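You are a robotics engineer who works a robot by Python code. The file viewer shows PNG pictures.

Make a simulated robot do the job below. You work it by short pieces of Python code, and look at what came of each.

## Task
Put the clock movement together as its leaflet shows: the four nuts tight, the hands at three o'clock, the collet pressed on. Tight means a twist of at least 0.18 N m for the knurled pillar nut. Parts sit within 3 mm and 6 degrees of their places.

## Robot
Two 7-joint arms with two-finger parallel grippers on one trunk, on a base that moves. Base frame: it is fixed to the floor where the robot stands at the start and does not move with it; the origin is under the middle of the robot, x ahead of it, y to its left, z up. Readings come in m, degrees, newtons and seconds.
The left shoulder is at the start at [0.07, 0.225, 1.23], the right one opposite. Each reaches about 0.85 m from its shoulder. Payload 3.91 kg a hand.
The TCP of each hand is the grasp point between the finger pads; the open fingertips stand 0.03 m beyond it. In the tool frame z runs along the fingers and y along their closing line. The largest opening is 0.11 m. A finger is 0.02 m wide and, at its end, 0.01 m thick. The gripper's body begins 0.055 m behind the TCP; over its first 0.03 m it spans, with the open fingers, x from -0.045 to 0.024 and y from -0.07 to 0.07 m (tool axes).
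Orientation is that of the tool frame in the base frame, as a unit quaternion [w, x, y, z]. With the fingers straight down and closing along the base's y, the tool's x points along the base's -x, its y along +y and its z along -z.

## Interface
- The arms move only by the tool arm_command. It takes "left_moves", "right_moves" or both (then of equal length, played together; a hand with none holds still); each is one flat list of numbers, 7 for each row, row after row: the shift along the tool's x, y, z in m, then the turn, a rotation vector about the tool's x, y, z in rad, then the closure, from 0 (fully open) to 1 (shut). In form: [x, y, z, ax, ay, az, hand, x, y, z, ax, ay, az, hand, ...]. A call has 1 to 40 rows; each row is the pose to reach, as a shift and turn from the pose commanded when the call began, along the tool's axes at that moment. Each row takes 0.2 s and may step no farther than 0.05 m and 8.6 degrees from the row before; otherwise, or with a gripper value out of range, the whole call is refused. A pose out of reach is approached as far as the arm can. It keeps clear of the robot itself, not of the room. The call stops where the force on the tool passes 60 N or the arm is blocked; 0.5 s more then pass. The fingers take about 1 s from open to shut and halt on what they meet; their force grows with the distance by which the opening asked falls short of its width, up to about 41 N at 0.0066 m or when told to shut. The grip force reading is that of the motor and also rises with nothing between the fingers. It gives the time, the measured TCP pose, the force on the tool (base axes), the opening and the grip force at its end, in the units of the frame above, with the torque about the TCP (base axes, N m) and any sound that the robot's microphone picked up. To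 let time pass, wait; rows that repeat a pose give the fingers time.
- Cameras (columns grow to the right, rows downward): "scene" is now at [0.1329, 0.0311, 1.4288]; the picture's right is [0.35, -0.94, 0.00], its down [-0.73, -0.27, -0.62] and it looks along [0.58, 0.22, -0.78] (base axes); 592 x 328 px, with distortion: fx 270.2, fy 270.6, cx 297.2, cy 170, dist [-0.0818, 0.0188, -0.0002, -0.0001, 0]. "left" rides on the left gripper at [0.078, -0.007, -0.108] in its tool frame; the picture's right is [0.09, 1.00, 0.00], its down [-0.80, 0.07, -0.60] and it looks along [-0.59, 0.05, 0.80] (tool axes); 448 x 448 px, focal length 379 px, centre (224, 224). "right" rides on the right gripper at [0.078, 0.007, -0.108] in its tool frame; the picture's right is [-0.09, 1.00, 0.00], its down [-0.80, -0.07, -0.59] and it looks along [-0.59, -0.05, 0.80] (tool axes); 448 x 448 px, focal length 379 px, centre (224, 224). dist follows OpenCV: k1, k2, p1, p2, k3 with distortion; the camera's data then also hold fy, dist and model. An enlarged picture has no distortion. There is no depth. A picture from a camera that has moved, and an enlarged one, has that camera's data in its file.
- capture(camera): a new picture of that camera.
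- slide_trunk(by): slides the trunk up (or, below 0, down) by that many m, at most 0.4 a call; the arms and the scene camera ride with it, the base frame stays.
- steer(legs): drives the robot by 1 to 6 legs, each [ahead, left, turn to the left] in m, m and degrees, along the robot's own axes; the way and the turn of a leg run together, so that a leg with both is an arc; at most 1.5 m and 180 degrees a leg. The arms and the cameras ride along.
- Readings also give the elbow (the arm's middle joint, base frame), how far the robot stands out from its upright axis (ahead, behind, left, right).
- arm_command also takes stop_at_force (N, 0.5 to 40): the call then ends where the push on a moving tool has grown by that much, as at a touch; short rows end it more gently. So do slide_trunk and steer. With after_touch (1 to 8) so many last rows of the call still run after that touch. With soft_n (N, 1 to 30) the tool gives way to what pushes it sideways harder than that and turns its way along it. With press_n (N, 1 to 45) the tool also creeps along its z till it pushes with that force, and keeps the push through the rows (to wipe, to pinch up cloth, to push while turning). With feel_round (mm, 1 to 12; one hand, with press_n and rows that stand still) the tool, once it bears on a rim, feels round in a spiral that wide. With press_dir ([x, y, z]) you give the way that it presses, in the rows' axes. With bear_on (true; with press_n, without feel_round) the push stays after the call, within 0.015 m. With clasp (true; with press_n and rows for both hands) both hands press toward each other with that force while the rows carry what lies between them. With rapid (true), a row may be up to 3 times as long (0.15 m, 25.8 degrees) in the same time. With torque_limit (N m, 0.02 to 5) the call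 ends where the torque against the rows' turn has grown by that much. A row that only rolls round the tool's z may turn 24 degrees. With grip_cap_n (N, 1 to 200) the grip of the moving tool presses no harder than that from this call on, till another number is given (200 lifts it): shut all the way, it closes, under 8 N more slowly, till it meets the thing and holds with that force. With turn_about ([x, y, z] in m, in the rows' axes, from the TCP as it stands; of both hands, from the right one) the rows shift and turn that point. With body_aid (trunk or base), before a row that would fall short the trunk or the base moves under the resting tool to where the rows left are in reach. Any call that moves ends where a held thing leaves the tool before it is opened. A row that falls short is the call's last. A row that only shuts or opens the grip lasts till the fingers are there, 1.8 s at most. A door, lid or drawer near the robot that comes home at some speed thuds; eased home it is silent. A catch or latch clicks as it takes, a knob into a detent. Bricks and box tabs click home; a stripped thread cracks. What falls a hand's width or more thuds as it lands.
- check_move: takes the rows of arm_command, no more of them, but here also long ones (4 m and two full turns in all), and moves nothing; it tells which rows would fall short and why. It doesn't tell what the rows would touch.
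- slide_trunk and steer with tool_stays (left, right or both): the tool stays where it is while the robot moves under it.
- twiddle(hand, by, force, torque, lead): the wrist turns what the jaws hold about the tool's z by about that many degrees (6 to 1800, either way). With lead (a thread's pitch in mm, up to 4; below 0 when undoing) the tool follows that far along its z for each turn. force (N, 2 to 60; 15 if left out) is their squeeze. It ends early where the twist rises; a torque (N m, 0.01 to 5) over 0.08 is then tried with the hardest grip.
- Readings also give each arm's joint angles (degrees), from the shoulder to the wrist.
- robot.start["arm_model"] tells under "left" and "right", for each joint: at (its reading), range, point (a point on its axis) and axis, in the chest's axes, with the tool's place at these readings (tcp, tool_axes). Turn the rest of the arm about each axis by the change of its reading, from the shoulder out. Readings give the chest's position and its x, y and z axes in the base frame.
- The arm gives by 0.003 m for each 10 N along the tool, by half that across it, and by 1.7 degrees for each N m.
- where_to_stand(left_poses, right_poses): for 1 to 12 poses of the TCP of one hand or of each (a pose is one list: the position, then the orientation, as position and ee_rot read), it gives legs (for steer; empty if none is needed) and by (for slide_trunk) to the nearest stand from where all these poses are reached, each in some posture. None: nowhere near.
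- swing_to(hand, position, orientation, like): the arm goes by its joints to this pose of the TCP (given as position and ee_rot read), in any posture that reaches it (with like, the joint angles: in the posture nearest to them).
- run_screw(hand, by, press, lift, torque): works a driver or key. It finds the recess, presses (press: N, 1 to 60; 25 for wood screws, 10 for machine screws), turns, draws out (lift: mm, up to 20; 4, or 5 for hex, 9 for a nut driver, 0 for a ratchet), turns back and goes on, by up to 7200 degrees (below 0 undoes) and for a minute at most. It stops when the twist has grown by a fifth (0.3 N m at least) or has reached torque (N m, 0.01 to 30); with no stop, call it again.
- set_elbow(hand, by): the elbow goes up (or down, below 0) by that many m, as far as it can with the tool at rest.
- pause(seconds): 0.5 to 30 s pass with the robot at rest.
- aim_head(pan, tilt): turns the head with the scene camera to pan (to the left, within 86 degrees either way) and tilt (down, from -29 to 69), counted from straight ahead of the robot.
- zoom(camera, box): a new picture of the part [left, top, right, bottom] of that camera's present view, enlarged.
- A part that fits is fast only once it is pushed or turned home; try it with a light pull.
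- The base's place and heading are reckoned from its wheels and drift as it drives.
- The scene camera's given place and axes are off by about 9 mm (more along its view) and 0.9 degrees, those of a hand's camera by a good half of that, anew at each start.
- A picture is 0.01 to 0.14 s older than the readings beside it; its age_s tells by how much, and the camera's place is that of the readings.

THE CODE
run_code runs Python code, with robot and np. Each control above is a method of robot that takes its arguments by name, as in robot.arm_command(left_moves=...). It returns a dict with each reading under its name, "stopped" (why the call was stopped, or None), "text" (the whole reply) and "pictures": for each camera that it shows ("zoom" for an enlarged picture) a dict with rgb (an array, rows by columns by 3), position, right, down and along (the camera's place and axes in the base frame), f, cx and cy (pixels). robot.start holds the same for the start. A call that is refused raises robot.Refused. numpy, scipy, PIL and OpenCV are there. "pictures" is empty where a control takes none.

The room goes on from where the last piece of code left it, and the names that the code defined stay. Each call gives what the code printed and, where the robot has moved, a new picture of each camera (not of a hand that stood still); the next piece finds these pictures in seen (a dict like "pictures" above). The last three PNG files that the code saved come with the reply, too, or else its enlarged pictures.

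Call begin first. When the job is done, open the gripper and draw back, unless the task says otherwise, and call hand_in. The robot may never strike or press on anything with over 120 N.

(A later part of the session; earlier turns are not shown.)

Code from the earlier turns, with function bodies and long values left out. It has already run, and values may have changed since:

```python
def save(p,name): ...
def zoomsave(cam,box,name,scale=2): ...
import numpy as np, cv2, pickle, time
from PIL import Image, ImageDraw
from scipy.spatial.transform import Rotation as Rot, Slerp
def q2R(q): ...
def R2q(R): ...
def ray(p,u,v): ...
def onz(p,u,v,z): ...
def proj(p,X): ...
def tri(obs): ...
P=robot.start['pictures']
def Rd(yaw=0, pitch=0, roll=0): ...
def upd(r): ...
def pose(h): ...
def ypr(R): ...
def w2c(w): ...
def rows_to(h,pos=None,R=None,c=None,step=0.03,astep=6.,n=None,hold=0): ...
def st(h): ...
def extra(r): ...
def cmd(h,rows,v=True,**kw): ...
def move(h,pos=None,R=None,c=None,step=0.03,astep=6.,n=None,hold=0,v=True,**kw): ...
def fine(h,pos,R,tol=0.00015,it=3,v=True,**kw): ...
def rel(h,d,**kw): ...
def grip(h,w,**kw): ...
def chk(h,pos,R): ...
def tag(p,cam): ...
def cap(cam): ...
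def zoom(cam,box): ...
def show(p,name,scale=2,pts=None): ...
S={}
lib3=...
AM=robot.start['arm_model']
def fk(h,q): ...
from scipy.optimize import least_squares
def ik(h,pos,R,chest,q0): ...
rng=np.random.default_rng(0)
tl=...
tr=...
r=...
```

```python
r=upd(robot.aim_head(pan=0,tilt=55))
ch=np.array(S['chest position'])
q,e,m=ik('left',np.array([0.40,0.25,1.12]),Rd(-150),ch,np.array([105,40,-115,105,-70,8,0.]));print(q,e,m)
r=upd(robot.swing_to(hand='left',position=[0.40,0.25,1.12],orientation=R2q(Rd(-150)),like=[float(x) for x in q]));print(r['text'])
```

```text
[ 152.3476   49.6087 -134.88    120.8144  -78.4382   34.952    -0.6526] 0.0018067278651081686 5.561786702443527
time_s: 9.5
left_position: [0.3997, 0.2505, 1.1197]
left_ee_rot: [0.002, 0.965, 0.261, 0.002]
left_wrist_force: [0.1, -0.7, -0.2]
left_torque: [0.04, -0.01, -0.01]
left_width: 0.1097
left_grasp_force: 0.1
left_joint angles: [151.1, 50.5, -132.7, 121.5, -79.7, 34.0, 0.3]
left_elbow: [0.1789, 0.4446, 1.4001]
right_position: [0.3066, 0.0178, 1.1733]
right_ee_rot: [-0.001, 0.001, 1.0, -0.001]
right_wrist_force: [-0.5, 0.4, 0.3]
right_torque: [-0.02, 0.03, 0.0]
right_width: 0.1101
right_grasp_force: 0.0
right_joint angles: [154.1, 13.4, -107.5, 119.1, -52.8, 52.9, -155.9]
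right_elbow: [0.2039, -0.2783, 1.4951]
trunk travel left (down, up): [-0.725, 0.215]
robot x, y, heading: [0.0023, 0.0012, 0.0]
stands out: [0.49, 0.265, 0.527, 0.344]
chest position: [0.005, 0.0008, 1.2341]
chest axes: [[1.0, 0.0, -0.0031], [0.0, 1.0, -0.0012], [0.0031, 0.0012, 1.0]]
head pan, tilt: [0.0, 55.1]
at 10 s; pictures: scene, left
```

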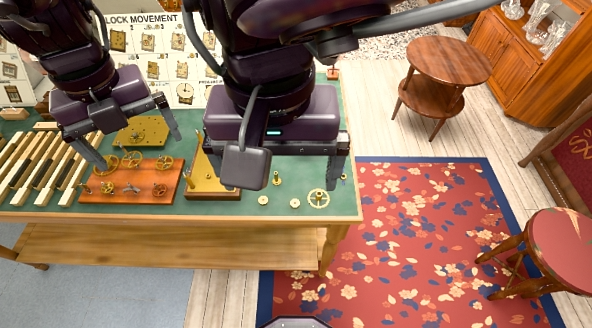

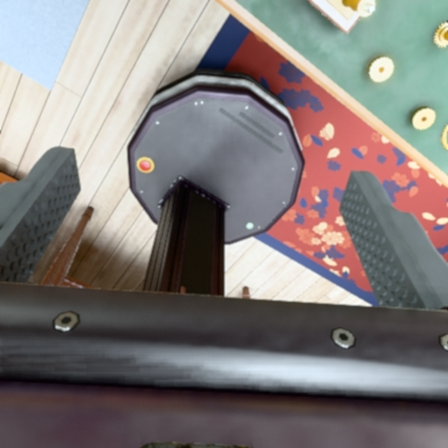

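```python
ch=np.array(S['chest position'])
q,e,m=ik('right',np.array([0.38,-0.2,1.12]),Rd(60),ch,np.array([150,40,-125,115,-70,30,100.]));print(q,e,m)
r=upd(robot.swing_to(hand='right',position=[0.38,-0.2,1.12],orientation=R2q(Rd(60)),like=[float(x) for x in q]));print(st('right'),S['right_joint angles'])
move('left',[0.42,0.2,1.12],Rd(-60));print(S['left_joint angles'])
r=upd(robot.steer(legs=[[0,0.22,0],[0.12,0,0]]));print(r['text'])
```

```text
[ 149.8938   45.2109 -127.6179  125.6749  -75.0081   37.0149  101.6045] 0.0013113868401669231 8.991928366237389
right p=[ 0.3795 -0.2001  1.12  ] ypr=[59.9  -0.06  0.1 ] F=[0.0, -0.5, 0.4] T=[0.01, 0.01, 0.01] w=0.1101 g=0.0 [146.6, 47.4, -123.5, 126.0, -78.3, 35.3, 101.2]
left p=[0.4185 0.2007 1.1181] ypr=[-60.41   0.28  -0.43] F=[0.6, 0.0, 0.2] T=[-0.03, -0.01, 0.02] w=0.1097 g=0.0 | stopped: None | left joints allow a turn about the tool's z of: [270.0, -70.0]
[143.6, 42.7, -125.7, 117.3, -77.2, 35.0, 96.0]
time_s: 23.3
left_position: [0.5393, 0.4264, 1.1183]
left_ee_rot: [-0.003, 0.503, 0.864, -0.002]
left_wrist_force: [0.2, -0.3, 0.4]
left_torque: [0.01, 0.02, -0.01]
left_width: 0.1097
left_grasp_force: 0.1
left_joint angles: [143.2, 40.0, -124.0, 116.9, -77.0, 36.0, 98.3]
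left_elbow: [0.3417, 0.6284, 1.4159]
right_position: [0.5003, 0.0265, 1.1202]
right_ee_rot: [0.0, -0.499, 0.866, 0.001]
right_wrist_force: [-0.9, 0.4, 0.6]
right_torque: [-0.04, 0.01, -0.01]
right_width: 0.1101
right_grasp_force: 0.0
right_joint angles: [147.6, 50.4, -125.1, 126.3, -79.4, 34.8, 98.3]
right_elbow: [0.3087, -0.2244, 1.3971]
trunk travel left (down, up): [-0.725, 0.215]
robot x, y, heading: [0.1199, 0.224, 0.1]
stands out: [0.485, 0.265, 0.502, 0.501]
chest position: [0.1258, 0.2411, 1.2309]
chest axes: [[1.0, 0.0, -0.0039], [-0.0001, 0.9999, -0.0148], [0.0039, 0.0148, 0.9999]]
head pan, tilt: [0.0, 55.1]
at 23 s; pictures: scene, right, left
```

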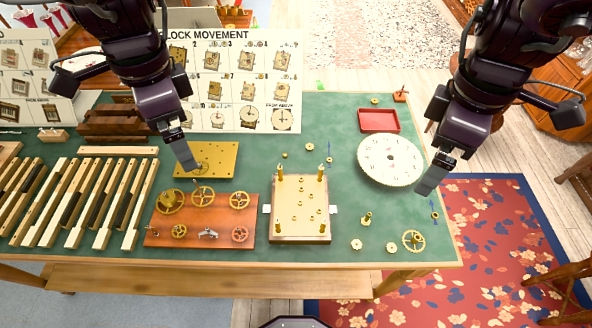

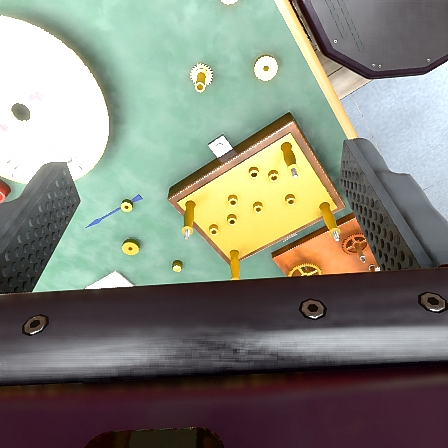

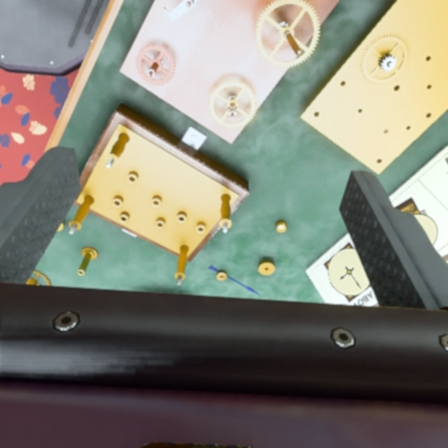

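```python
r=upd(robot.pause(seconds=1));print(S['chest position'],S['chest axes'])
p=zoom('scene',[330,80,440,200]);show(p,'a.png')
p=zoom('scene',[250,130,450,265]);show(p,'b.png')
p=zoom('scene',[130,125,280,255]);show(p,'c.png')
s=cap('scene')
for n,(u,v) in dict(nut4=(375,101),tray=(378,120),oil=(400,96),dial=(390,160),nut3=(309,147),farcorner=(407,92)).items(): print(n,onz(s,u,v,0.78))
```

```text
[0.124, 0.242, 1.2311] [[1.0, 0.0001, -0.0034], [-0.0001, 0.9999, -0.0148], [0.0034, 0.0148, 0.9999]]
nut4 [ 1.002  -0.0438  0.78  ]
tray [ 0.9064 -0.0375  0.78  ]
oil [ 1.033  -0.1428  0.78  ]
dial [ 0.7383 -0.0446  0.78  ]
nut3 [0.7851 0.1987 0.78  ]
farcorner [ 1.057  -0.1753  0.78  ]
at 24 s; pictures: scene, a.png, b.png, c.png
```

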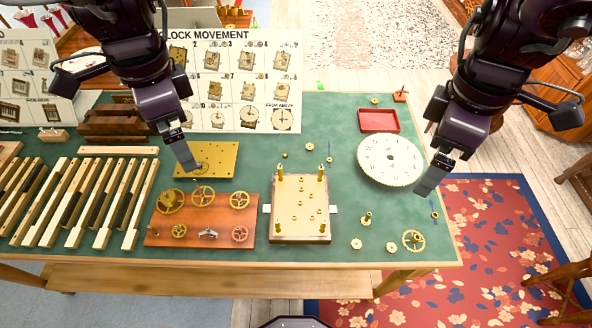

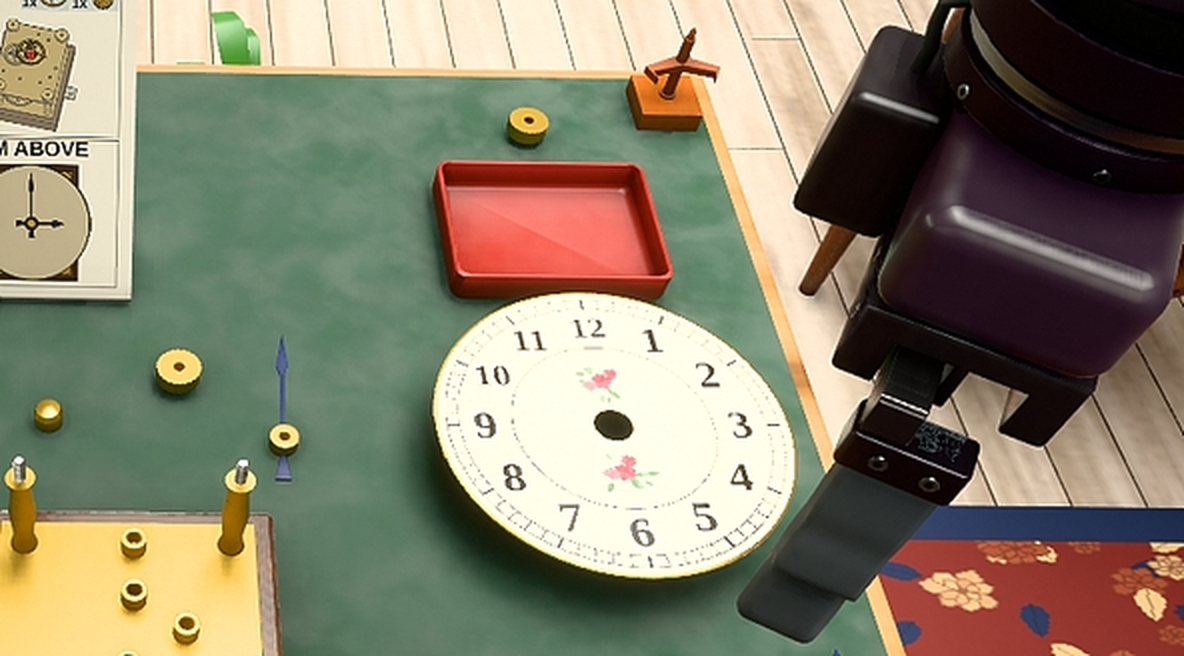

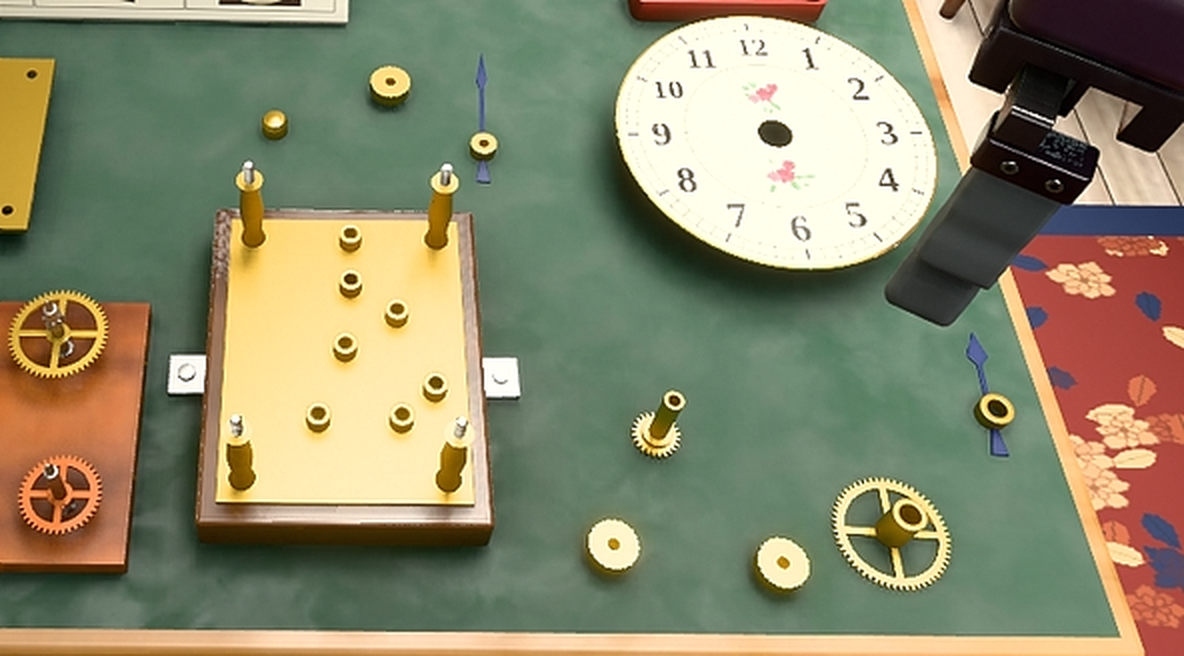

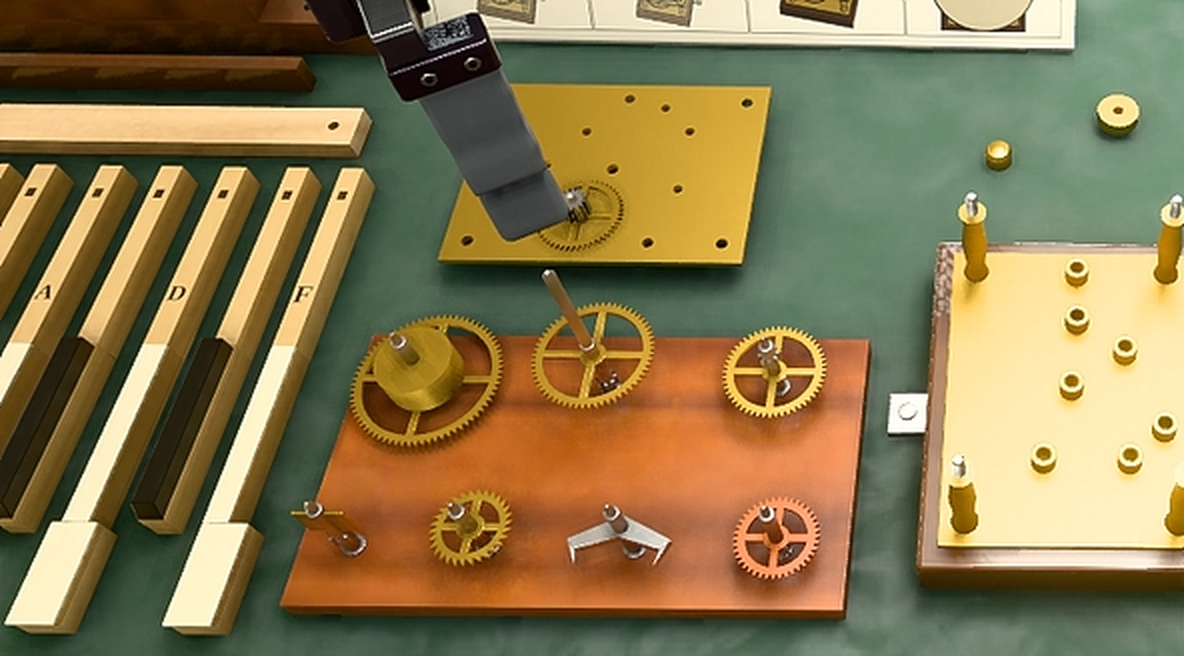

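```python
r=upd(robot.slide_trunk(by=-0.07));print(st('left'),S['chest position'],S['chest axes'])
def lookpose(h,T,dist,yaw,pitch=0,roll=0,v=150):
    R=Rd(yaw,pitch,roll); sg=1 if h=='left' else -1
    cam=np.array([0.078,-0.007*sg,-0.108]); al=np.array([-0.59,0.05*sg,0.804]); dn=np.array([-0.80,0.07*sg,-0.595])
    d=al+dn*(v-224)/379; d/=np.linalg.norm(d)
    return np.array(T)-R.apply(cam+d*dist),R
p_,R_=lookpose('left',[0.58,0.22,0.81],0.29,-60);print(p_)
chk('left',p_,R_)
move('left',p_,R_);print(S['left_joint angles'],S['chest position'],S['chest axes'])
t=time.time()
a=cap('left');show(a,'a.png')
z=zoom('left',[150,70,300,220]);show(z,'b.png');print(time.time()-t)
```

```text
left p=[0.5377 0.4266 1.049 ] ypr=[-60.26   0.18  -0.37] F=[-0.5, 0.2, -0.1] T=[0.02, 0.0, 0.02] w=0.1097 g=0.2 [0.1231, 0.2417, 1.1608] [[1.0, 0.0001, -0.0031], [-0.0001, 0.9999, -0.0147], [0.0031, 0.0147, 0.9999]]
[0.5543 0.2578 0.9641]
every row is in reach
left p=[0.5528 0.2562 0.9626] ypr=[-60.41   0.1   -0.06] F=[0.0, 0.1, -0.1] T=[-0.01, -0.01, 0.03] w=0.1097 g=0.1 | stopped: None | left joints allow a turn about the tool's z of: [310.0, -60.0]
[124.0, 12.7, -116.1, 104.6, -65.3, 27.6, 119.7] [0.1246, 0.24, 1.1624] [[1.0, 0.0001, -0.0038], [-0.0001, 0.9999, -0.0137], [0.0038, 0.0137, 0.9999]]
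1.5593154430389404
at 28 s; pictures: scene, right, left, a.png, b.png
```

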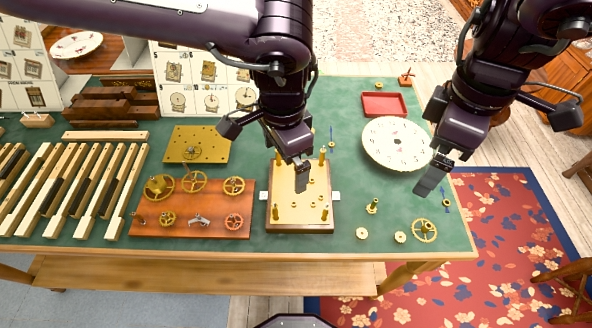

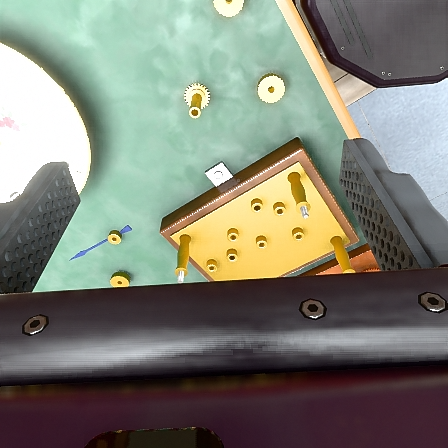

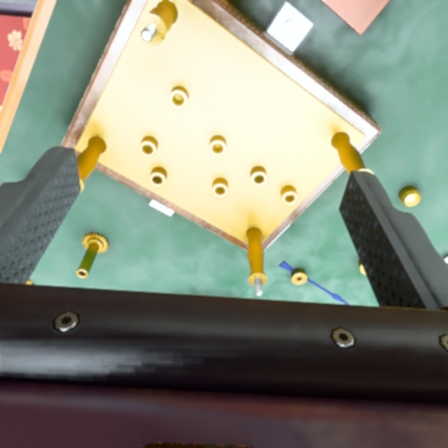

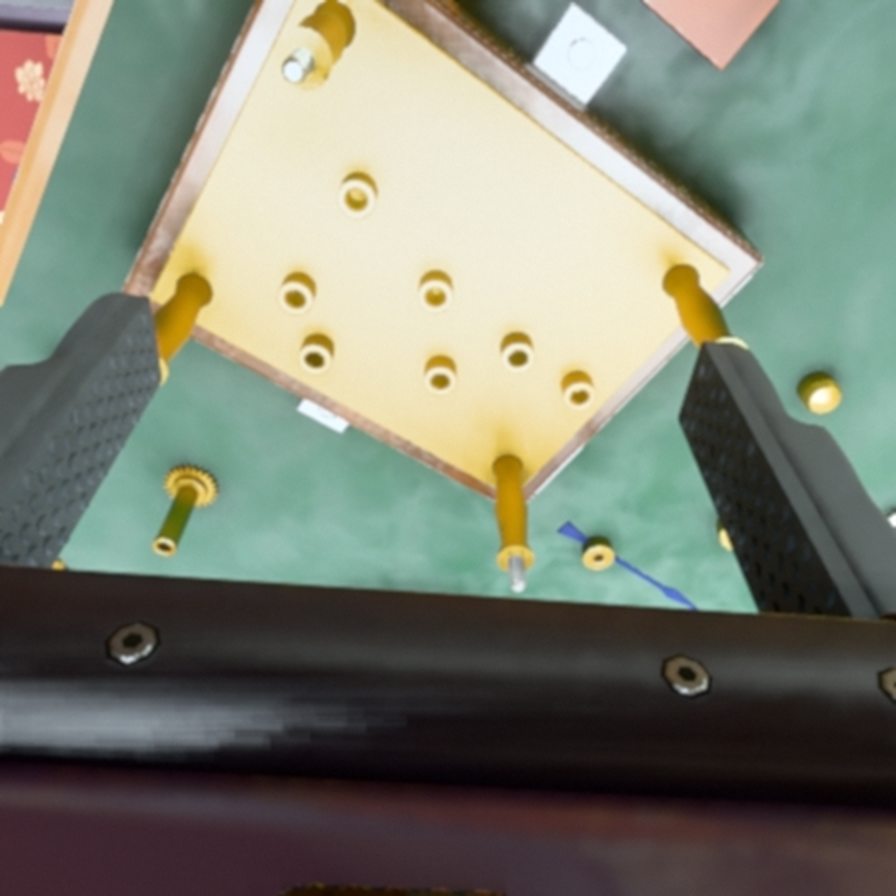

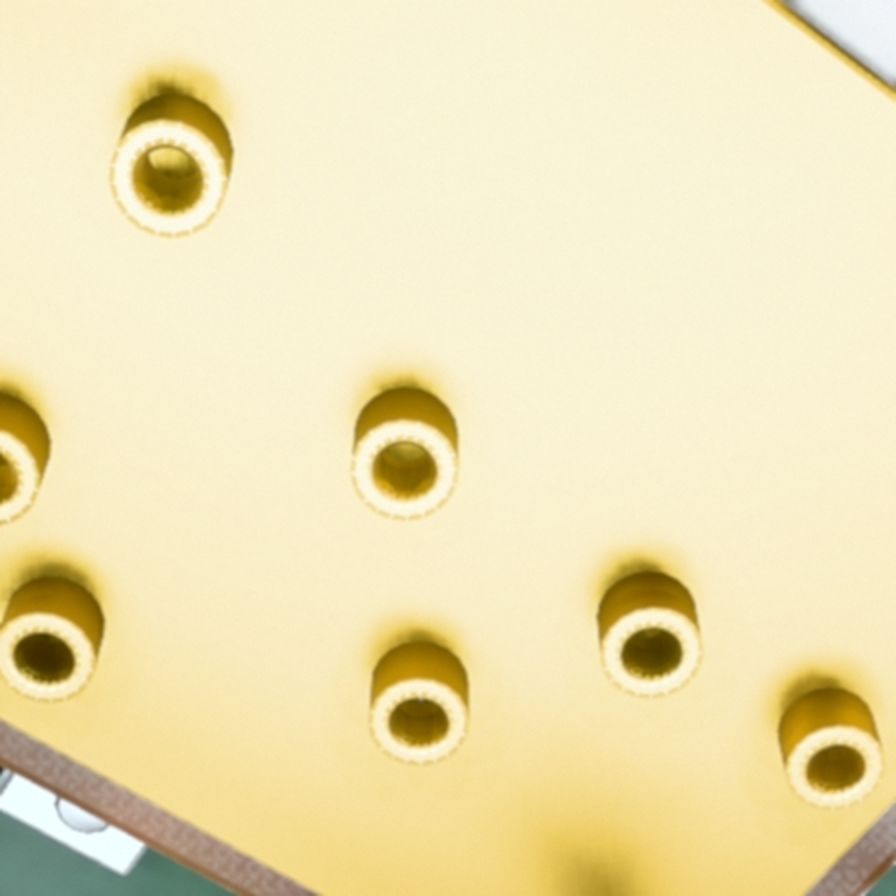

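```python
T0=np.array([0.58,0.215,0.812])
bpx={'barrel':(179,97.5),'centre':(217.7,145),'red':(148.7,146),'fly':(158.3,177),'third':(220,186.7),'esc':(258.7,175.5),'anchor':(289,194.7)}
B0={k:onz(a,u,v,0.812) for k,(u,v) in bpx.items()}
for k in B0: print(k,B0[k])
def zbox(cam,pts,margin=14,minsize=75):
    c=cap(cam); uv=proj(c,np.array(pts).reshape(-1,3)); lo=uv.min(0);hi=uv.max(0)
    s=max((hi-lo).max()+2*margin,minsize); m=(lo+hi)/2
    s=min(s,440)
    m=np.clip(m,s/2,448-s/2)
    return zoom(cam,[m[0]-s/2,m[1]-s/2,m[0]+s/2,m[1]+s/2])
CL=[]
views=[(-60,0,0,.29),(-30,0,0,.28),(-90,0,0,.28),(-120,0,0,.27),(-150,0,0,.29),(-120,18,0,.30),(-90,22,0,.28),(-60,20,10,.30),(-60,-12,0,.31),(-60,0,-15,.30),(-60,0,15,.30)]
for yaw,pi,ro,d in views:
    p_,R_=lookpose('left',T0,d,yaw,pi,ro)
    t=robot.check_move(left_moves=rows_to('left',p_,R_,n=1))['text']
    print((yaw,pi,ro),p_,(p_+R_.apply([0,0,.03]))[2].round(3),t[:60])
```

```text
barrel [0.5305 0.2339 0.812 ]
centre [0.5718 0.22   0.812 ]
red [0.5303 0.1903 0.812 ]
fly [0.5487 0.1714 0.812 ]
third [0.5933 0.1915 0.812 ]
esc [0.6124 0.217  0.812 ]
anchor [0.6433 0.217  0.812 ]
(-60, 0, 0) [0.5543 0.2528 0.9661] 0.936 every row is in reach
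(-30, 0, 0) [0.5427 0.2331 0.9571] 0.927 every row is in reach
(-90, 0, 0) [0.577  0.2563 0.9571] 0.927 every row is in reach
(-120, 0, 0) [0.5962 0.2484 0.9481] 0.918 every row is in reach
(-150, 0, 0) [0.6178 0.2407 0.9661] 0.936 every row is in reach
(-120, 18, 0) [0.5753 0.2142 0.9826] 0.954 every row is in reach
(-90, 22, 0) [0.577 0.199 0.962] 0.934 left hand would fall short: row 1 (row 1: the arm would meet
(-60, 20, 10) [0.5563 0.1922 0.9795] 0.952 left hand would fall short: row 1 (row 1: the arm would meet
(-60, -12, 0) [0.5321 0.2898 0.9692] 0.94 every row is in reach
(-60, 0, -15) [0.5886 0.2775 0.9706] 0.942 every row is in reach
(-60, 0, 15) [0.5154 0.2353 0.9687] 0.94 every row is in reach
at 28 s; pictures: scene
```

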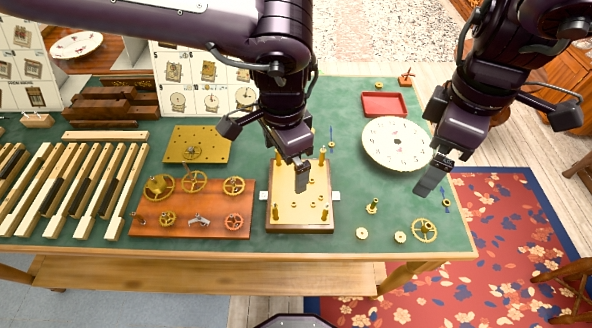

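```python
move('right',[0.50,-0.12,1.05],Rd(60))
for yaw,pi,ro,d in views:
    p_,R_=lookpose('left',T0,d,yaw,pi,ro)
    t=robot.check_move(left_moves=rows_to('left',p_,R_))['text']
    if not t.startswith('every'): print('skip',yaw,pi,ro,t[:200]); continue
    move('left',p_,R_,hold=2)
    upd(robot.pause(seconds=0.6))
    CL.append(zbox('left',list(B0.values()),margin=20))
    print(S['chest position'],S['chest axes'][2])
def montage(ims,name,cols=4,size=300):
    rows=(len(ims)+cols-1)//cols
    M=Image.new('RGB',(cols*size,rows*size))
    for i,im in enumerate(ims):
        im=Image.fromarray(np.asarray(im['rgb'] if isinstance(im,dict) else im).astype(np.uint8)).resize((size,size),Image.LANCZOS)
        M.paste(im,((i%cols)*size,(i//cols)*size))
    M.save(name)
montage(CL,'a.png')
```

```text
right p=[ 0.5012 -0.0881  1.0474] ypr=[60.1  -0.06  0.1 ] F=[0.3, 0.8, -0.4] T=[0.03, -0.01, 0.0] w=0.1101 g=0.1 | stopped: None | right hand out of reach, approached as far as the arm can: row 5 (row 5: joint 3, 5 at its end (1 is at the shoulder); short by 0.031 m and 0.0 degrees) | right joints allow a turn about the tool's z of: [90.0, -250.0]
left p=[0.5545 0.2532 0.9677] ypr=[-59.75   0.04  -0.16] F=[0.0, 0.4, 0.2] T=[0.02, -0.01, -0.02] w=0.1097 g=0.0 | stopped: None | left joints allow a turn about the tool's z of: [310.0, -60.0]
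[0.1245, 0.2402, 1.1612] [0.0036, 0.0135, 0.9999]
left p=[0.5448 0.2325 0.9567] ypr=[-29.66  -0.03  -0.11] F=[0.6, 0.4, 0.0] T=[0.03, 0.03, 0.01] w=0.1097 g=0.1 | stopped: None | left joints allow a turn about the tool's z of: [340.0, -20.0]
[0.123, 0.239, 1.1623] [0.0036, 0.0134, 0.9999]
left p=[0.5757 0.2571 0.9564] ypr=[-90.16   0.16   0.32] F=[0.6, -0.2, -0.9] T=[-0.02, 0.01, 0.0] w=0.1097 g=0.0 | stopped: None | left joints allow a turn about the tool's z of: [270.0, -90.0]
[0.1231, 0.2391, 1.1621] [0.0036, 0.0134, 0.9999]
left p=[0.5979 0.2472 0.9482] ypr=[-120.1    -0.4    -0.23] F=[0.3, 0.2, -0.2] T=[0.02, 0.01, -0.01] w=0.1097 g=0.2 | stopped: None | left joints allow a turn about the tool's z of: [240.0, -120.0]
[0.1231, 0.239, 1.1621] [0.0037, 0.0133, 0.9999]
left p=[0.617  0.2405 0.9643] ypr=[-150.2    0.2   -0.3] F=[-0.5, 0.4, 0.1] T=[0.03, 0.02, 0.02] w=0.1097 g=0.1 | stopped: None | left joints allow a turn about the tool's z of: [210.0, -160.0]
[0.1251, 0.2392, 1.1618] [0.0037, 0.0133, 0.9999]
left p=[0.5761 0.2153 0.9841] ypr=[-119.8    17.86    0.38] F=[-0.4, -0.5, 0.0] T=[-0.03, 0.01, -0.03] w=0.1097 g=0.0 | stopped: None | left joints allow a turn about the tool's z of: [30.0, -110.0]
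[0.1248, 0.2388, 1.1618] [0.0035, 0.0129, 0.9999]
skip -90 22 0 left hand would fall short: row 5, 6 (row 5: the arm would meet the robot's body; short by 0.007 m and 8.0 degrees; the last pose is in reach with the trunk moved by 0.2 m; with body_aid the robot loo
skip -60 20 10 left hand would fall short: row 7, 8, 9, 10 (row 7: the arm would meet the robot's body; short by 0.003 m and 5.0 degrees; no clear posture reaches the last pose from here; it does with the base 0.1 m
left p=[0.5309 0.289  0.97  ] ypr=[-60.08 -11.83  -0.05] F=[-0.7, 0.1, -0.9] T=[0.04, 0.01, 0.02] w=0.1097 g=0.0 | stopped: None | left joints allow a turn about the tool's z of: [300.0, -50.0]
[0.1232, 0.2392, 1.1611] [0.0034, 0.0139, 0.9999]
left p=[0.5906 0.2788 0.9704] ypr=[-59.77   0.15 -15.19] F=[-0.3, -0.7, 0.3] T=[0.0, -0.01, 0.03] w=0.1097 g=0.1 | stopped: None | left joints allow a turn about the tool's z of: [290.0, -70.0]
[0.1255, 0.2387, 1.1612] [0.0037, 0.0137, 0.9999]
left p=[0.5141 0.2346 0.9696] ypr=[-59.94  -0.3   14.9 ] F=[-0.2, 0.2, 0.5] T=[-0.05, 0.0, 0.0] w=0.1097 g=0.0 | stopped: None | left joints allow a turn about the tool's z of: [280.0, -40.0]
[0.1235, 0.2393, 1.1638] [0.0033, 0.0132, 0.9999]
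at 52 s; pictures: scene, right, left, a.png
```

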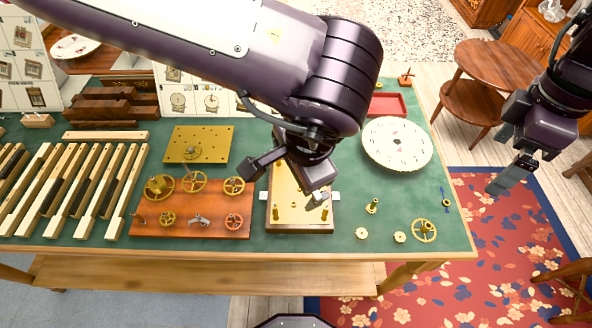

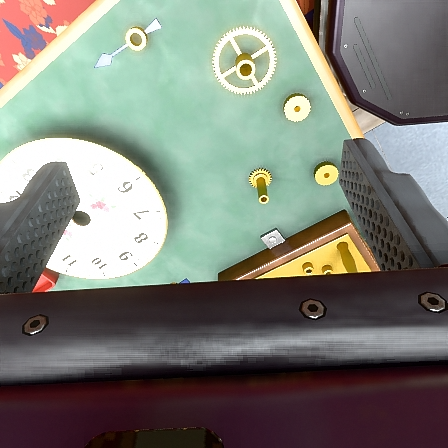

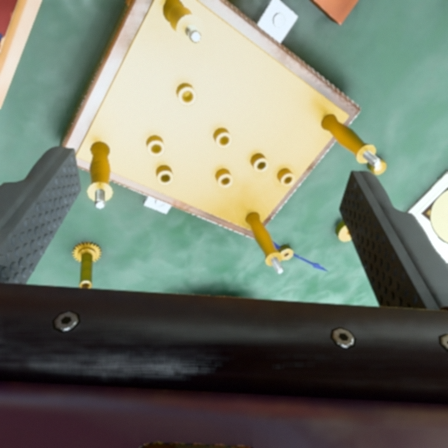

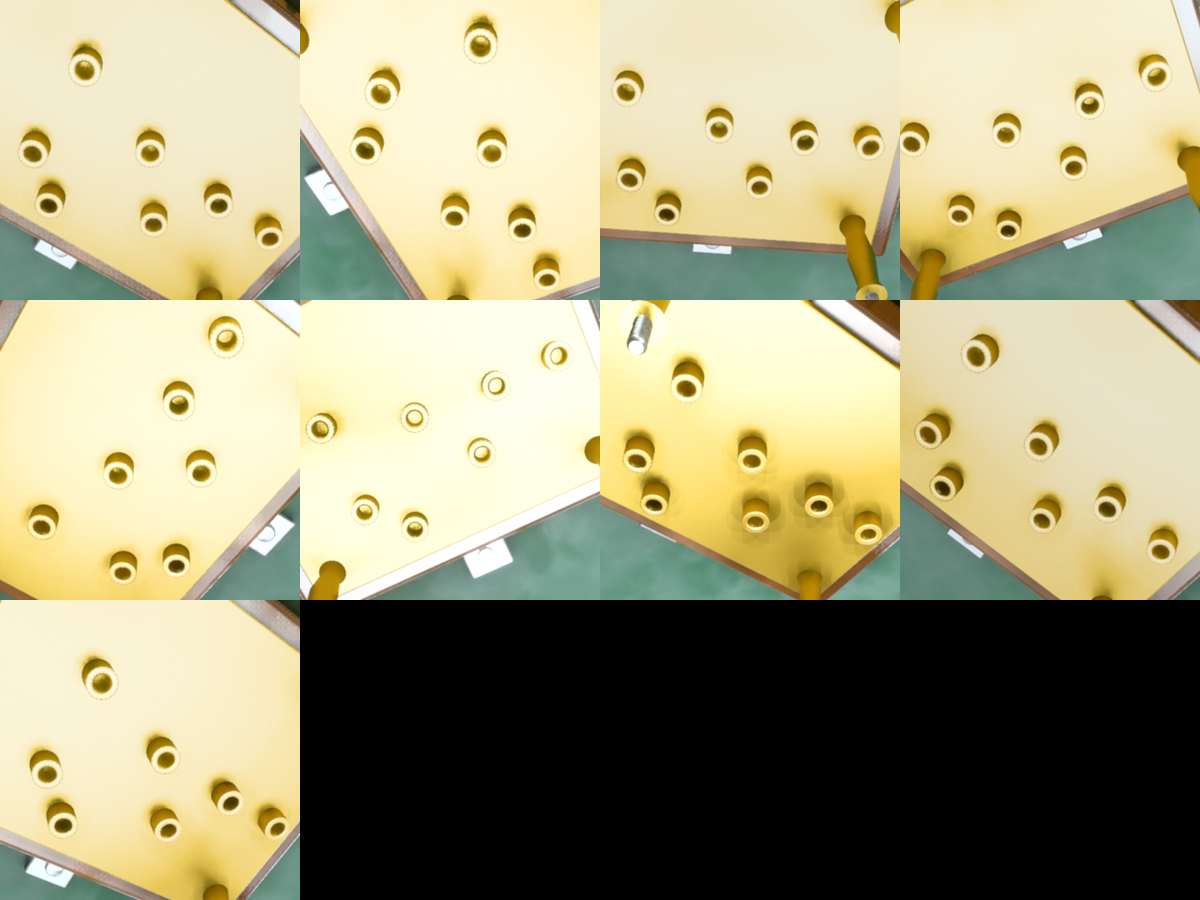

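```python
lib4=r'''
from scipy.ndimage import map_coordinates, gaussian_filter
CORR={'left':np.zeros(6),'right':np.zeros(6),'scene':np.zeros(6)}
def corr(p,c=None):
    c=CORR[p['cam']] if c is None else c
    M=np.stack([p['right'],p['down'],p['along']],1)
    U,_,Vt=np.linalg.svd(M);M=U@Vt
    M2=M@Rot.from_rotvec(c[3:6]).as_matrix()
    q=dict(p);q['position']=np.array(p['position'])+M@c[:3];q['right'],q['down'],q['along']=M2.T
    return q
def rectify(p,C,half=0.012,res=0.0001,ch=None):
    # top-down view, image up = +x, image left = +y
    n=int(round(half/res)); g=np.arange(-n,n+1)*res
    X=np.stack(np.broadcast_arrays(C[0]-g[:,None],C[1]-g[None,:],C[2]),-1)
    uv=proj(p,X).astype(np.float32)
    im=cv2.remap(np.ascontiguousarray(p['rgb']).astype(np.uint8),uv[...,0],uv[...,1],cv2.INTER_CUBIC)
    return im
def circfit(p,C,r0,sign=1,search=0.004,w=0.0009,chan=2,arc=None,res=0.0001):
    # circle of radius ~r0 in the level plane through C; sign=+1: brighter outside; 0: either
    half=r0+search+0.003
    im=rectify(p,C,half,res).astype(float)
    g=im[...,chan] if isinstance(chan,int) else im@np.array(chan,float)
    g=gaussian_filter(g,1.2); n=g.shape[0]//2
    gy,gx=np.gradient(g)
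    th=np.linspace(0,2*np.pi,72,endpoint=False)
    if arc is not None: th=np.radians(np.linspace(arc[0],arc[1],60))
    # theta measured in base frame: 0=+x, 90=+y
    dr=-np.cos(th);dc=-np.sin(th)
    s=int(search/res); best=(-1e9,0,0)
    if s>0:
        I,J=np.meshgrid(np.arange(-s,s+1),np.arange(-s,s+1),indexing='ij')
        sc=np.zeros(I.shape)
        for a,b in zip(dr,dc):
            i=np.round(n+I+a*r0/res).astype(int);j=np.round(n+J+b*r0/res).astype(int)
            v=gy[i,j]*a+gx[i,j]*b
            v=v*sign if sign else abs(v)
            sc+=np.sign(v)*np.sqrt(abs(v))
        k=np.unravel_index(sc.argmax(),sc.shape); ci,cj=n+I[k],n+J[k]
    else: ci=cj=n
    r=r0/res
    for it in range(3):
        rr=r+np.linspace(-w,w,41)/res*(1 if it==0 else 0.6)
        ii=ci+dr[:,None]*rr;jj=cj+dc[:,None]*rr
        v=map_coordinates(gy,[ii,jj],order=1)*dr[:,None]+map_coordinates(gx,[ii,jj],order=1)*dc[:,None]
        v=v*sign if sign else abs(v)
        k=v.argmax(1); pi_=ii[np.arange(len(th)),k];pj=jj[np.arange(len(th)),k]
        so=least_squares(lambda x:np.hypot(pi_-x[0],pj-x[1])-x[2],[ci,cj,r],loss='cauchy',f_scale=0.7)
        ci,cj,r=so.x
    X=np.array([C[0]-(ci-n)*res,C[1]-(cj-n)*res,C[2]])
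    return X,r*res,float(np.median(abs(so.fun))*res)
'''
open('lib4.py','w').write(lib4); exec(lib4)
names=list(B0)
def detect(views,B,search=0.009):
    obs=[];ims=[]
    for p0 in views:
        p=corr(p0);row=[]
        for k in names:
            X,r,e=circfit(p,B[k],0.0039,search=search)
            uv=proj(p,X)
            ok=0.0034<r<0.0045 and e<0.00009 and uv.min()>20 and uv.max()<428
            row.append(f"{r*1000:.2f}/{e*1000:.2f}{'' if ok else '!'}")
            if ok: obs.append((p0,k,uv))
        print(p0['id'],' '.join(row))
    return obs
oL=detect(CL,B0)
def bundle(obs,B,cams):
    def unpack(x):
        c={h:x[6*i:6*i+6] for i,h in enumerate(cams)}; y=x[6*len(cams):]
        return c,{k:np.array([y[2*i],y[2*i+1],y[-1]]) for i,k in enumerate(names)}
    def f(x):
        c,Bx=unpack(x);r=[];cache={}
        for p0,k,uv in obs:
            if p0['id'] not in cache: cache[p0['id']]=corr(p0,c.get(p0['cam'],CORR[p0['cam']]))
            p=cache[p0['id']]
            r+=list((proj(p,Bx[k])-uv)/p['f']*np.linalg.norm(Bx[k]-p['position'])*1000)
        for h in cams: r+=list(c[h][:3]/0.005*0.2)+list(c[h][3:]/0.01*0.2)
        return np.array(r)
    x0=np.r_[np.concatenate([CORR[h] for h in cams]),np.array([B[k][:2] for k in names]).ravel(),B[names[0]][2]]
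    s=least_squares(f,x0,loss='soft_l1',f_scale=0.3,x_scale=0.001)
    c,Bx=unpack(s.x); r=s.fun[:2*len(obs)].reshape(-1,2)
    ids=np.array([o[0]['id'] for o in obs])
    for i in sorted(set(ids)): print(i,r[ids==i].mean(0).round(2),r[ids==i].std(0).round(2))
    print(c,'rms',r.std())
    cov=np.linalg.inv(s.jac.T@s.jac);print('sd',(np.sqrt(np.diag(cov))*r.std()*1000*2.6).round(2))
    return c,Bx
c,B1=bundle(oL,B0,['left'])
for k in B1: print(k,B1[k])
```

```text
8 4.06/0.03 3.98/0.08 3.98/0.05 3.97/0.06 3.97/0.05 3.95/0.06 3.98/0.05
10 4.07/0.05 3.97/0.05 4.03/0.05 3.97/0.05 3.97/0.05 3.92/0.07 3.87/0.09!
12 4.03/0.03 4.02/0.05 3.98/0.06 3.91/0.06 3.97/0.06 3.99/0.05 3.99/0.05
14 3.97/0.03! 3.98/0.05 3.90/0.08 3.88/0.06 3.95/0.05 4.04/0.05 4.05/0.05
16 3.97/0.08 3.98/0.04 3.93/0.05 3.89/0.05 3.98/0.03 4.04/0.05 4.11/0.05
18 4.10/0.05 4.11/0.05 4.06/0.06 4.04/0.05 4.05/0.03 4.04/0.03 4.04/0.05
20 3.99/0.05 3.96/0.05 3.91/0.08 3.86/0.08 3.91/0.07 3.91/0.05 3.90/0.08
22 4.00/0.05 3.99/0.05 3.95/0.07 3.86/0.13! 3.95/0.08 3.97/0.03 4.00/0.05
24 4.01/0.05 3.90/0.05 3.96/0.03 3.93/0.03 3.94/0.08 3.77/0.07 3.72/0.08
8 [0.65 0.37] [0.1  0.25]
10 [ 0.08 -0.51] [0.21 0.05]
12 [-0.76 -0.3 ] [0.09 0.1 ]
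14 [2.2  0.23] [0.24 0.09]
16 [-0.96 -0.08] [0.1  0.26]
18 [0.75 0.  ] [0.09 0.05]
20 [0.05 0.38] [0.07 0.26]
22 [-0.16  0.33] [0.05 0.11]
24 [-0.39 -0.65] [0.17 0.1 ]
{'left': array([ 0.0043, -0.0067,  0.0086, -0.0167, -0.0046, -0.0093])} rms 0.6963498661870806
sd [ 8.28 13.15 48.83 25.68 34.21 67.15  7.86  6.01  1.82  2.43  8.69  4.59  6.61  6.58  2.56  4.04  5.49  2.87 10.41  4.78  3.44]
barrel [0.5342 0.2384 0.8264]
centre [0.5732 0.2255 0.8264]
red [0.5344 0.1972 0.8264]
fly [0.5516 0.1799 0.8264]
third [0.5937 0.1987 0.8264]
esc [0.611  0.2229 0.8264]
anchor [0.6398 0.2231 0.8264]
at 52 s; pictures: none, as the robot has not moved
```

```python
CORR['left']=c['left']
p_,R_=lookpose('left',T0,0.28,-60)
move('left',p_,R_,hold=2)
box=None;ref=None;EX=[]
for i in range(10):
    d=[[0.01,0,0],[-0.01,0,0],[0,0.01,0],[0,-0.01,0],[0,0,-0.01]][i%5]
    cmd('left',d+[0,0,0,0]+d+[0,0,0,0]+[0]*7*2,v=False)
    upd(robot.pause(seconds=0.6))
    z=zoom('left',[140,70,310,240]);EX.append(z)
    if ref is None: ref=corr(z)
    q=dict(ref);q['rgb']=z['rgb']
    Xs=np.array([circfit(q,B1[k],0.0038,search=0.004)[0]-B1[k] for k in names])
    print(d,'img shift',(np.median(Xs,0)*1000).round(2)[:2],'tcp',S['left_position'],'cam',z['position'],z['along'],'chest',S['chest position'],S['robot x, y, heading'],S['left_joint angles'])
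```

```text
left p=[0.5567 0.2497 0.9561] ypr=[-60.     0.39   0.44] F=[-0.4, -0.2, 0.9] T=[0.03, 0.02, -0.03] w=0.1097 g=0.1 | stopped: None | left joints allow a turn about the tool's z of: [310.0, -60.0]
[0.01, 0, 0] img shift [-1.22 -0.09] tcp [0.5564, 0.25, 0.9569] cam [0.5114 0.3131 1.0669] [ 0.3452 -0.482  -0.8053] chest [0.1238, 0.2395, 1.1638] [0.1199, 0.224, 0.1] [121.7, 11.5, -114.9, 102.6, -66.9, 26.0, 119.3]
[-0.01, 0, 0] img shift [-1.05 -0.92] tcp [0.5573, 0.2498, 0.9574] cam [0.5118 0.3142 1.0671] [ 0.3434 -0.4828 -0.8056] chest [0.125, 0.2393, 1.1622] [0.1199, 0.224, 0.1] [122.4, 11.5, -115.4, 102.8, -66.3, 26.4, 119.6]
[0, 0.01, 0] img shift [-1.29 -1.88] tcp [0.5572, 0.2493, 0.9562] cam [0.5132 0.315  1.0661] [ 0.3442 -0.4833 -0.805 ] chest [0.125, 0.2394, 1.1622] [0.1199, 0.224, 0.1] [122.1, 11.6, -115.3, 102.7, -66.5, 26.2, 119.4]
[0, -0.01, 0] img shift [-0.95 -0.95] tcp [0.5562, 0.2511, 0.9569] cam [0.5114 0.3139 1.0655] [ 0.3438 -0.4831 -0.8052] chest [0.125, 0.2394, 1.1622] [0.1199, 0.224, 0.1] [121.9, 11.6, -115.0, 102.7, -66.8, 26.1, 119.4]
[0, 0, -0.01] img shift [-0.57 -0.48] tcp [0.5562, 0.2482, 0.9565] cam [0.511  0.3135 1.0656] [ 0.3438 -0.4832 -0.8052] chest [0.125, 0.2394, 1.1624] [0.1199, 0.224, 0.1] [122.4, 11.3, -115.5, 102.8, -66.1, 26.4, 119.7]
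[0.01, 0, 0] img shift [-1.35 -0.36] tcp [0.557, 0.2495, 0.9568] cam [0.5117 0.3134 1.0657] [ 0.3438 -0.4831 -0.8052] chest [0.1251, 0.2394, 1.1624] [0.1199, 0.224, 0.1] [122.2, 11.4, -115.3, 102.6, -66.4, 26.3, 119.5]
[-0.01, 0, 0] img shift [-1.18 -0.03] tcp [0.5564, 0.2494, 0.9564] cam [0.5122 0.3132 1.0659] [ 0.3449 -0.483  -0.8049] chest [0.125, 0.2394, 1.1624] [0.1199, 0.224, 0.1] [122.0, 11.3, -115.1, 102.5, -66.6, 26.2, 119.5]
[0, 0.01, 0] img shift [-1.19 -1.43] tcp [0.5571, 0.2503, 0.9561] cam [0.5121 0.3155 1.0659] [ 0.3437 -0.4838 -0.8048] chest [0.125, 0.2394, 1.1624] [0.1199, 0.224, 0.1] [121.9, 11.7, -115.0, 102.7, -66.9, 26.1, 119.3]
[0, -0.01, 0] img shift [-1.07 -0.94] tcp [0.557, 0.2498, 0.956] cam [0.5119 0.315  1.0659] [ 0.3439 -0.4838 -0.8047] chest [0.125, 0.2394, 1.1624] [0.1199, 0.224, 0.1] [122.3, 11.4, -115.5, 102.8, -66.2, 26.4, 119.6]
[0, 0, -0.01] img shift [-0.77 -1.1 ] tcp [0.5572, 0.2496, 0.9573] cam [0.5122 0.3137 1.0654] [ 0.3434 -0.4823 -0.8059] chest [0.1251, 0.2394, 1.1624] [0.1199, 0.224, 0.1] [122.0, 11.5, -115.2, 102.7, -66.5, 26.2, 119.5]
at 71 s; pictures: scene, left, 135_zoom.png, 138_zoom.png, 141_zoom.png
```

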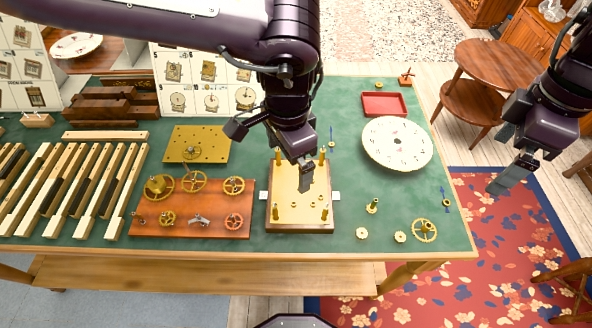

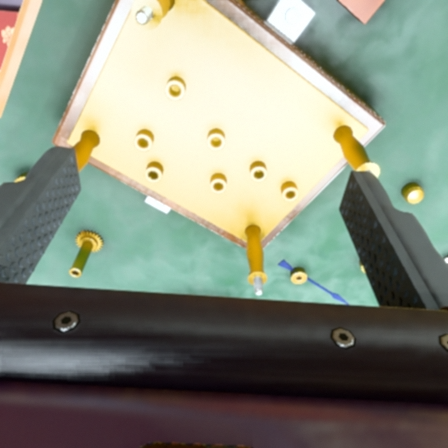

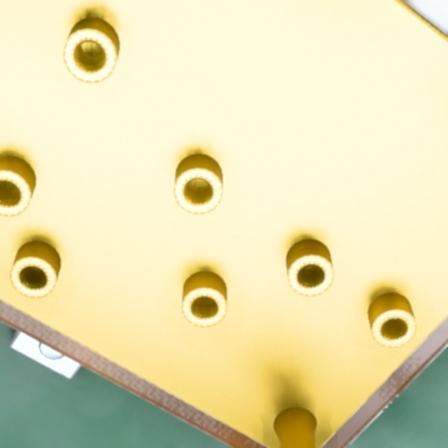

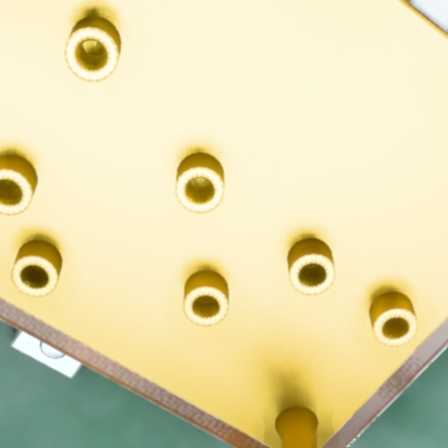

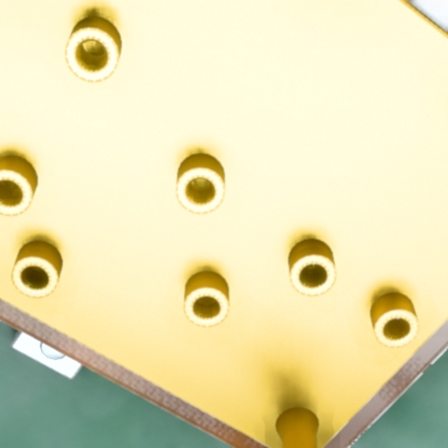

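```python
def toolcam(h):
    sg=1 if h=='left' else -1
    # nominal camera in tool frame, from the start data
    p=robot.start['pictures'][h]; R=q2R(robot.start[h+'_ee_rot'])
    return R.inv().apply(p['position']-np.array(robot.start[h+'_position'])),R.inv().apply(p['right']),R.inv().apply(p['down']),R.inv().apply(p['along'])
for h in ('left','right'): print(toolcam(h))
FL=[]
for w in (0.08,0.05,0.02,0.0):
    grip('left',w); upd(robot.pause(seconds=0.5))
    z=zoom('left',[90,70,358,338]) if w>0.03 else zoom('left',[150,130,310,290]); z['w']=S['left_width'];FL.append(z)
montage(FL,'a.png',cols=2,size=600)
```

```text
(array([ 0.0771, -0.0051, -0.1097]), array([ 0.0875,  0.9962, -0.0015]), array([-0.7997,  0.0694, -0.5964]), array([-0.594 ,  0.0534,  0.8027]))
(array([ 0.0781,  0.0053, -0.1067]), array([-0.0843,  0.9965, -0.0009]), array([-0.8028, -0.0685, -0.5924]), array([-0.5903, -0.0493,  0.8057]))
left p=[0.5577 0.2498 0.9578] ypr=[-60.     0.17   0.3 ] F=[-0.5, 0.5, 0.1] T=[0.04, -0.01, -0.01] w=0.08 g=0.0 | stopped: None | left joints allow a turn about the tool's z of: [310.0, -60.0]
left p=[0.5567 0.249  0.9561] ypr=[-60.     0.17   0.3 ] F=[0.3, -0.5, 0.8] T=[-0.01, 0.02, 0.0] w=0.05 g=0.0 | stopped: None | left joints allow a turn about the tool's z of: [310.0, -60.0]
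left p=[0.5568 0.2495 0.956 ] ypr=[-59.9   -0.1    0.06] F=[-0.3, -0.9, -0.3] T=[0.03, 0.0, 0.0] w=0.0199 g=0.0 | stopped: None | left joints allow a turn about the tool's z of: [310.0, -60.0]
left p=[0.5574 0.2502 0.9559] ypr=[-59.9   -0.06  -0.1 ] F=[0.2, 0.4, -0.3] T=[-0.03, -0.02, -0.04] w=0.0001 g=31.9 | stopped: None | left joints allow a turn about the tool's z of: [310.0, -60.0]
at 76 s; pictures: scene, left, a.png
```

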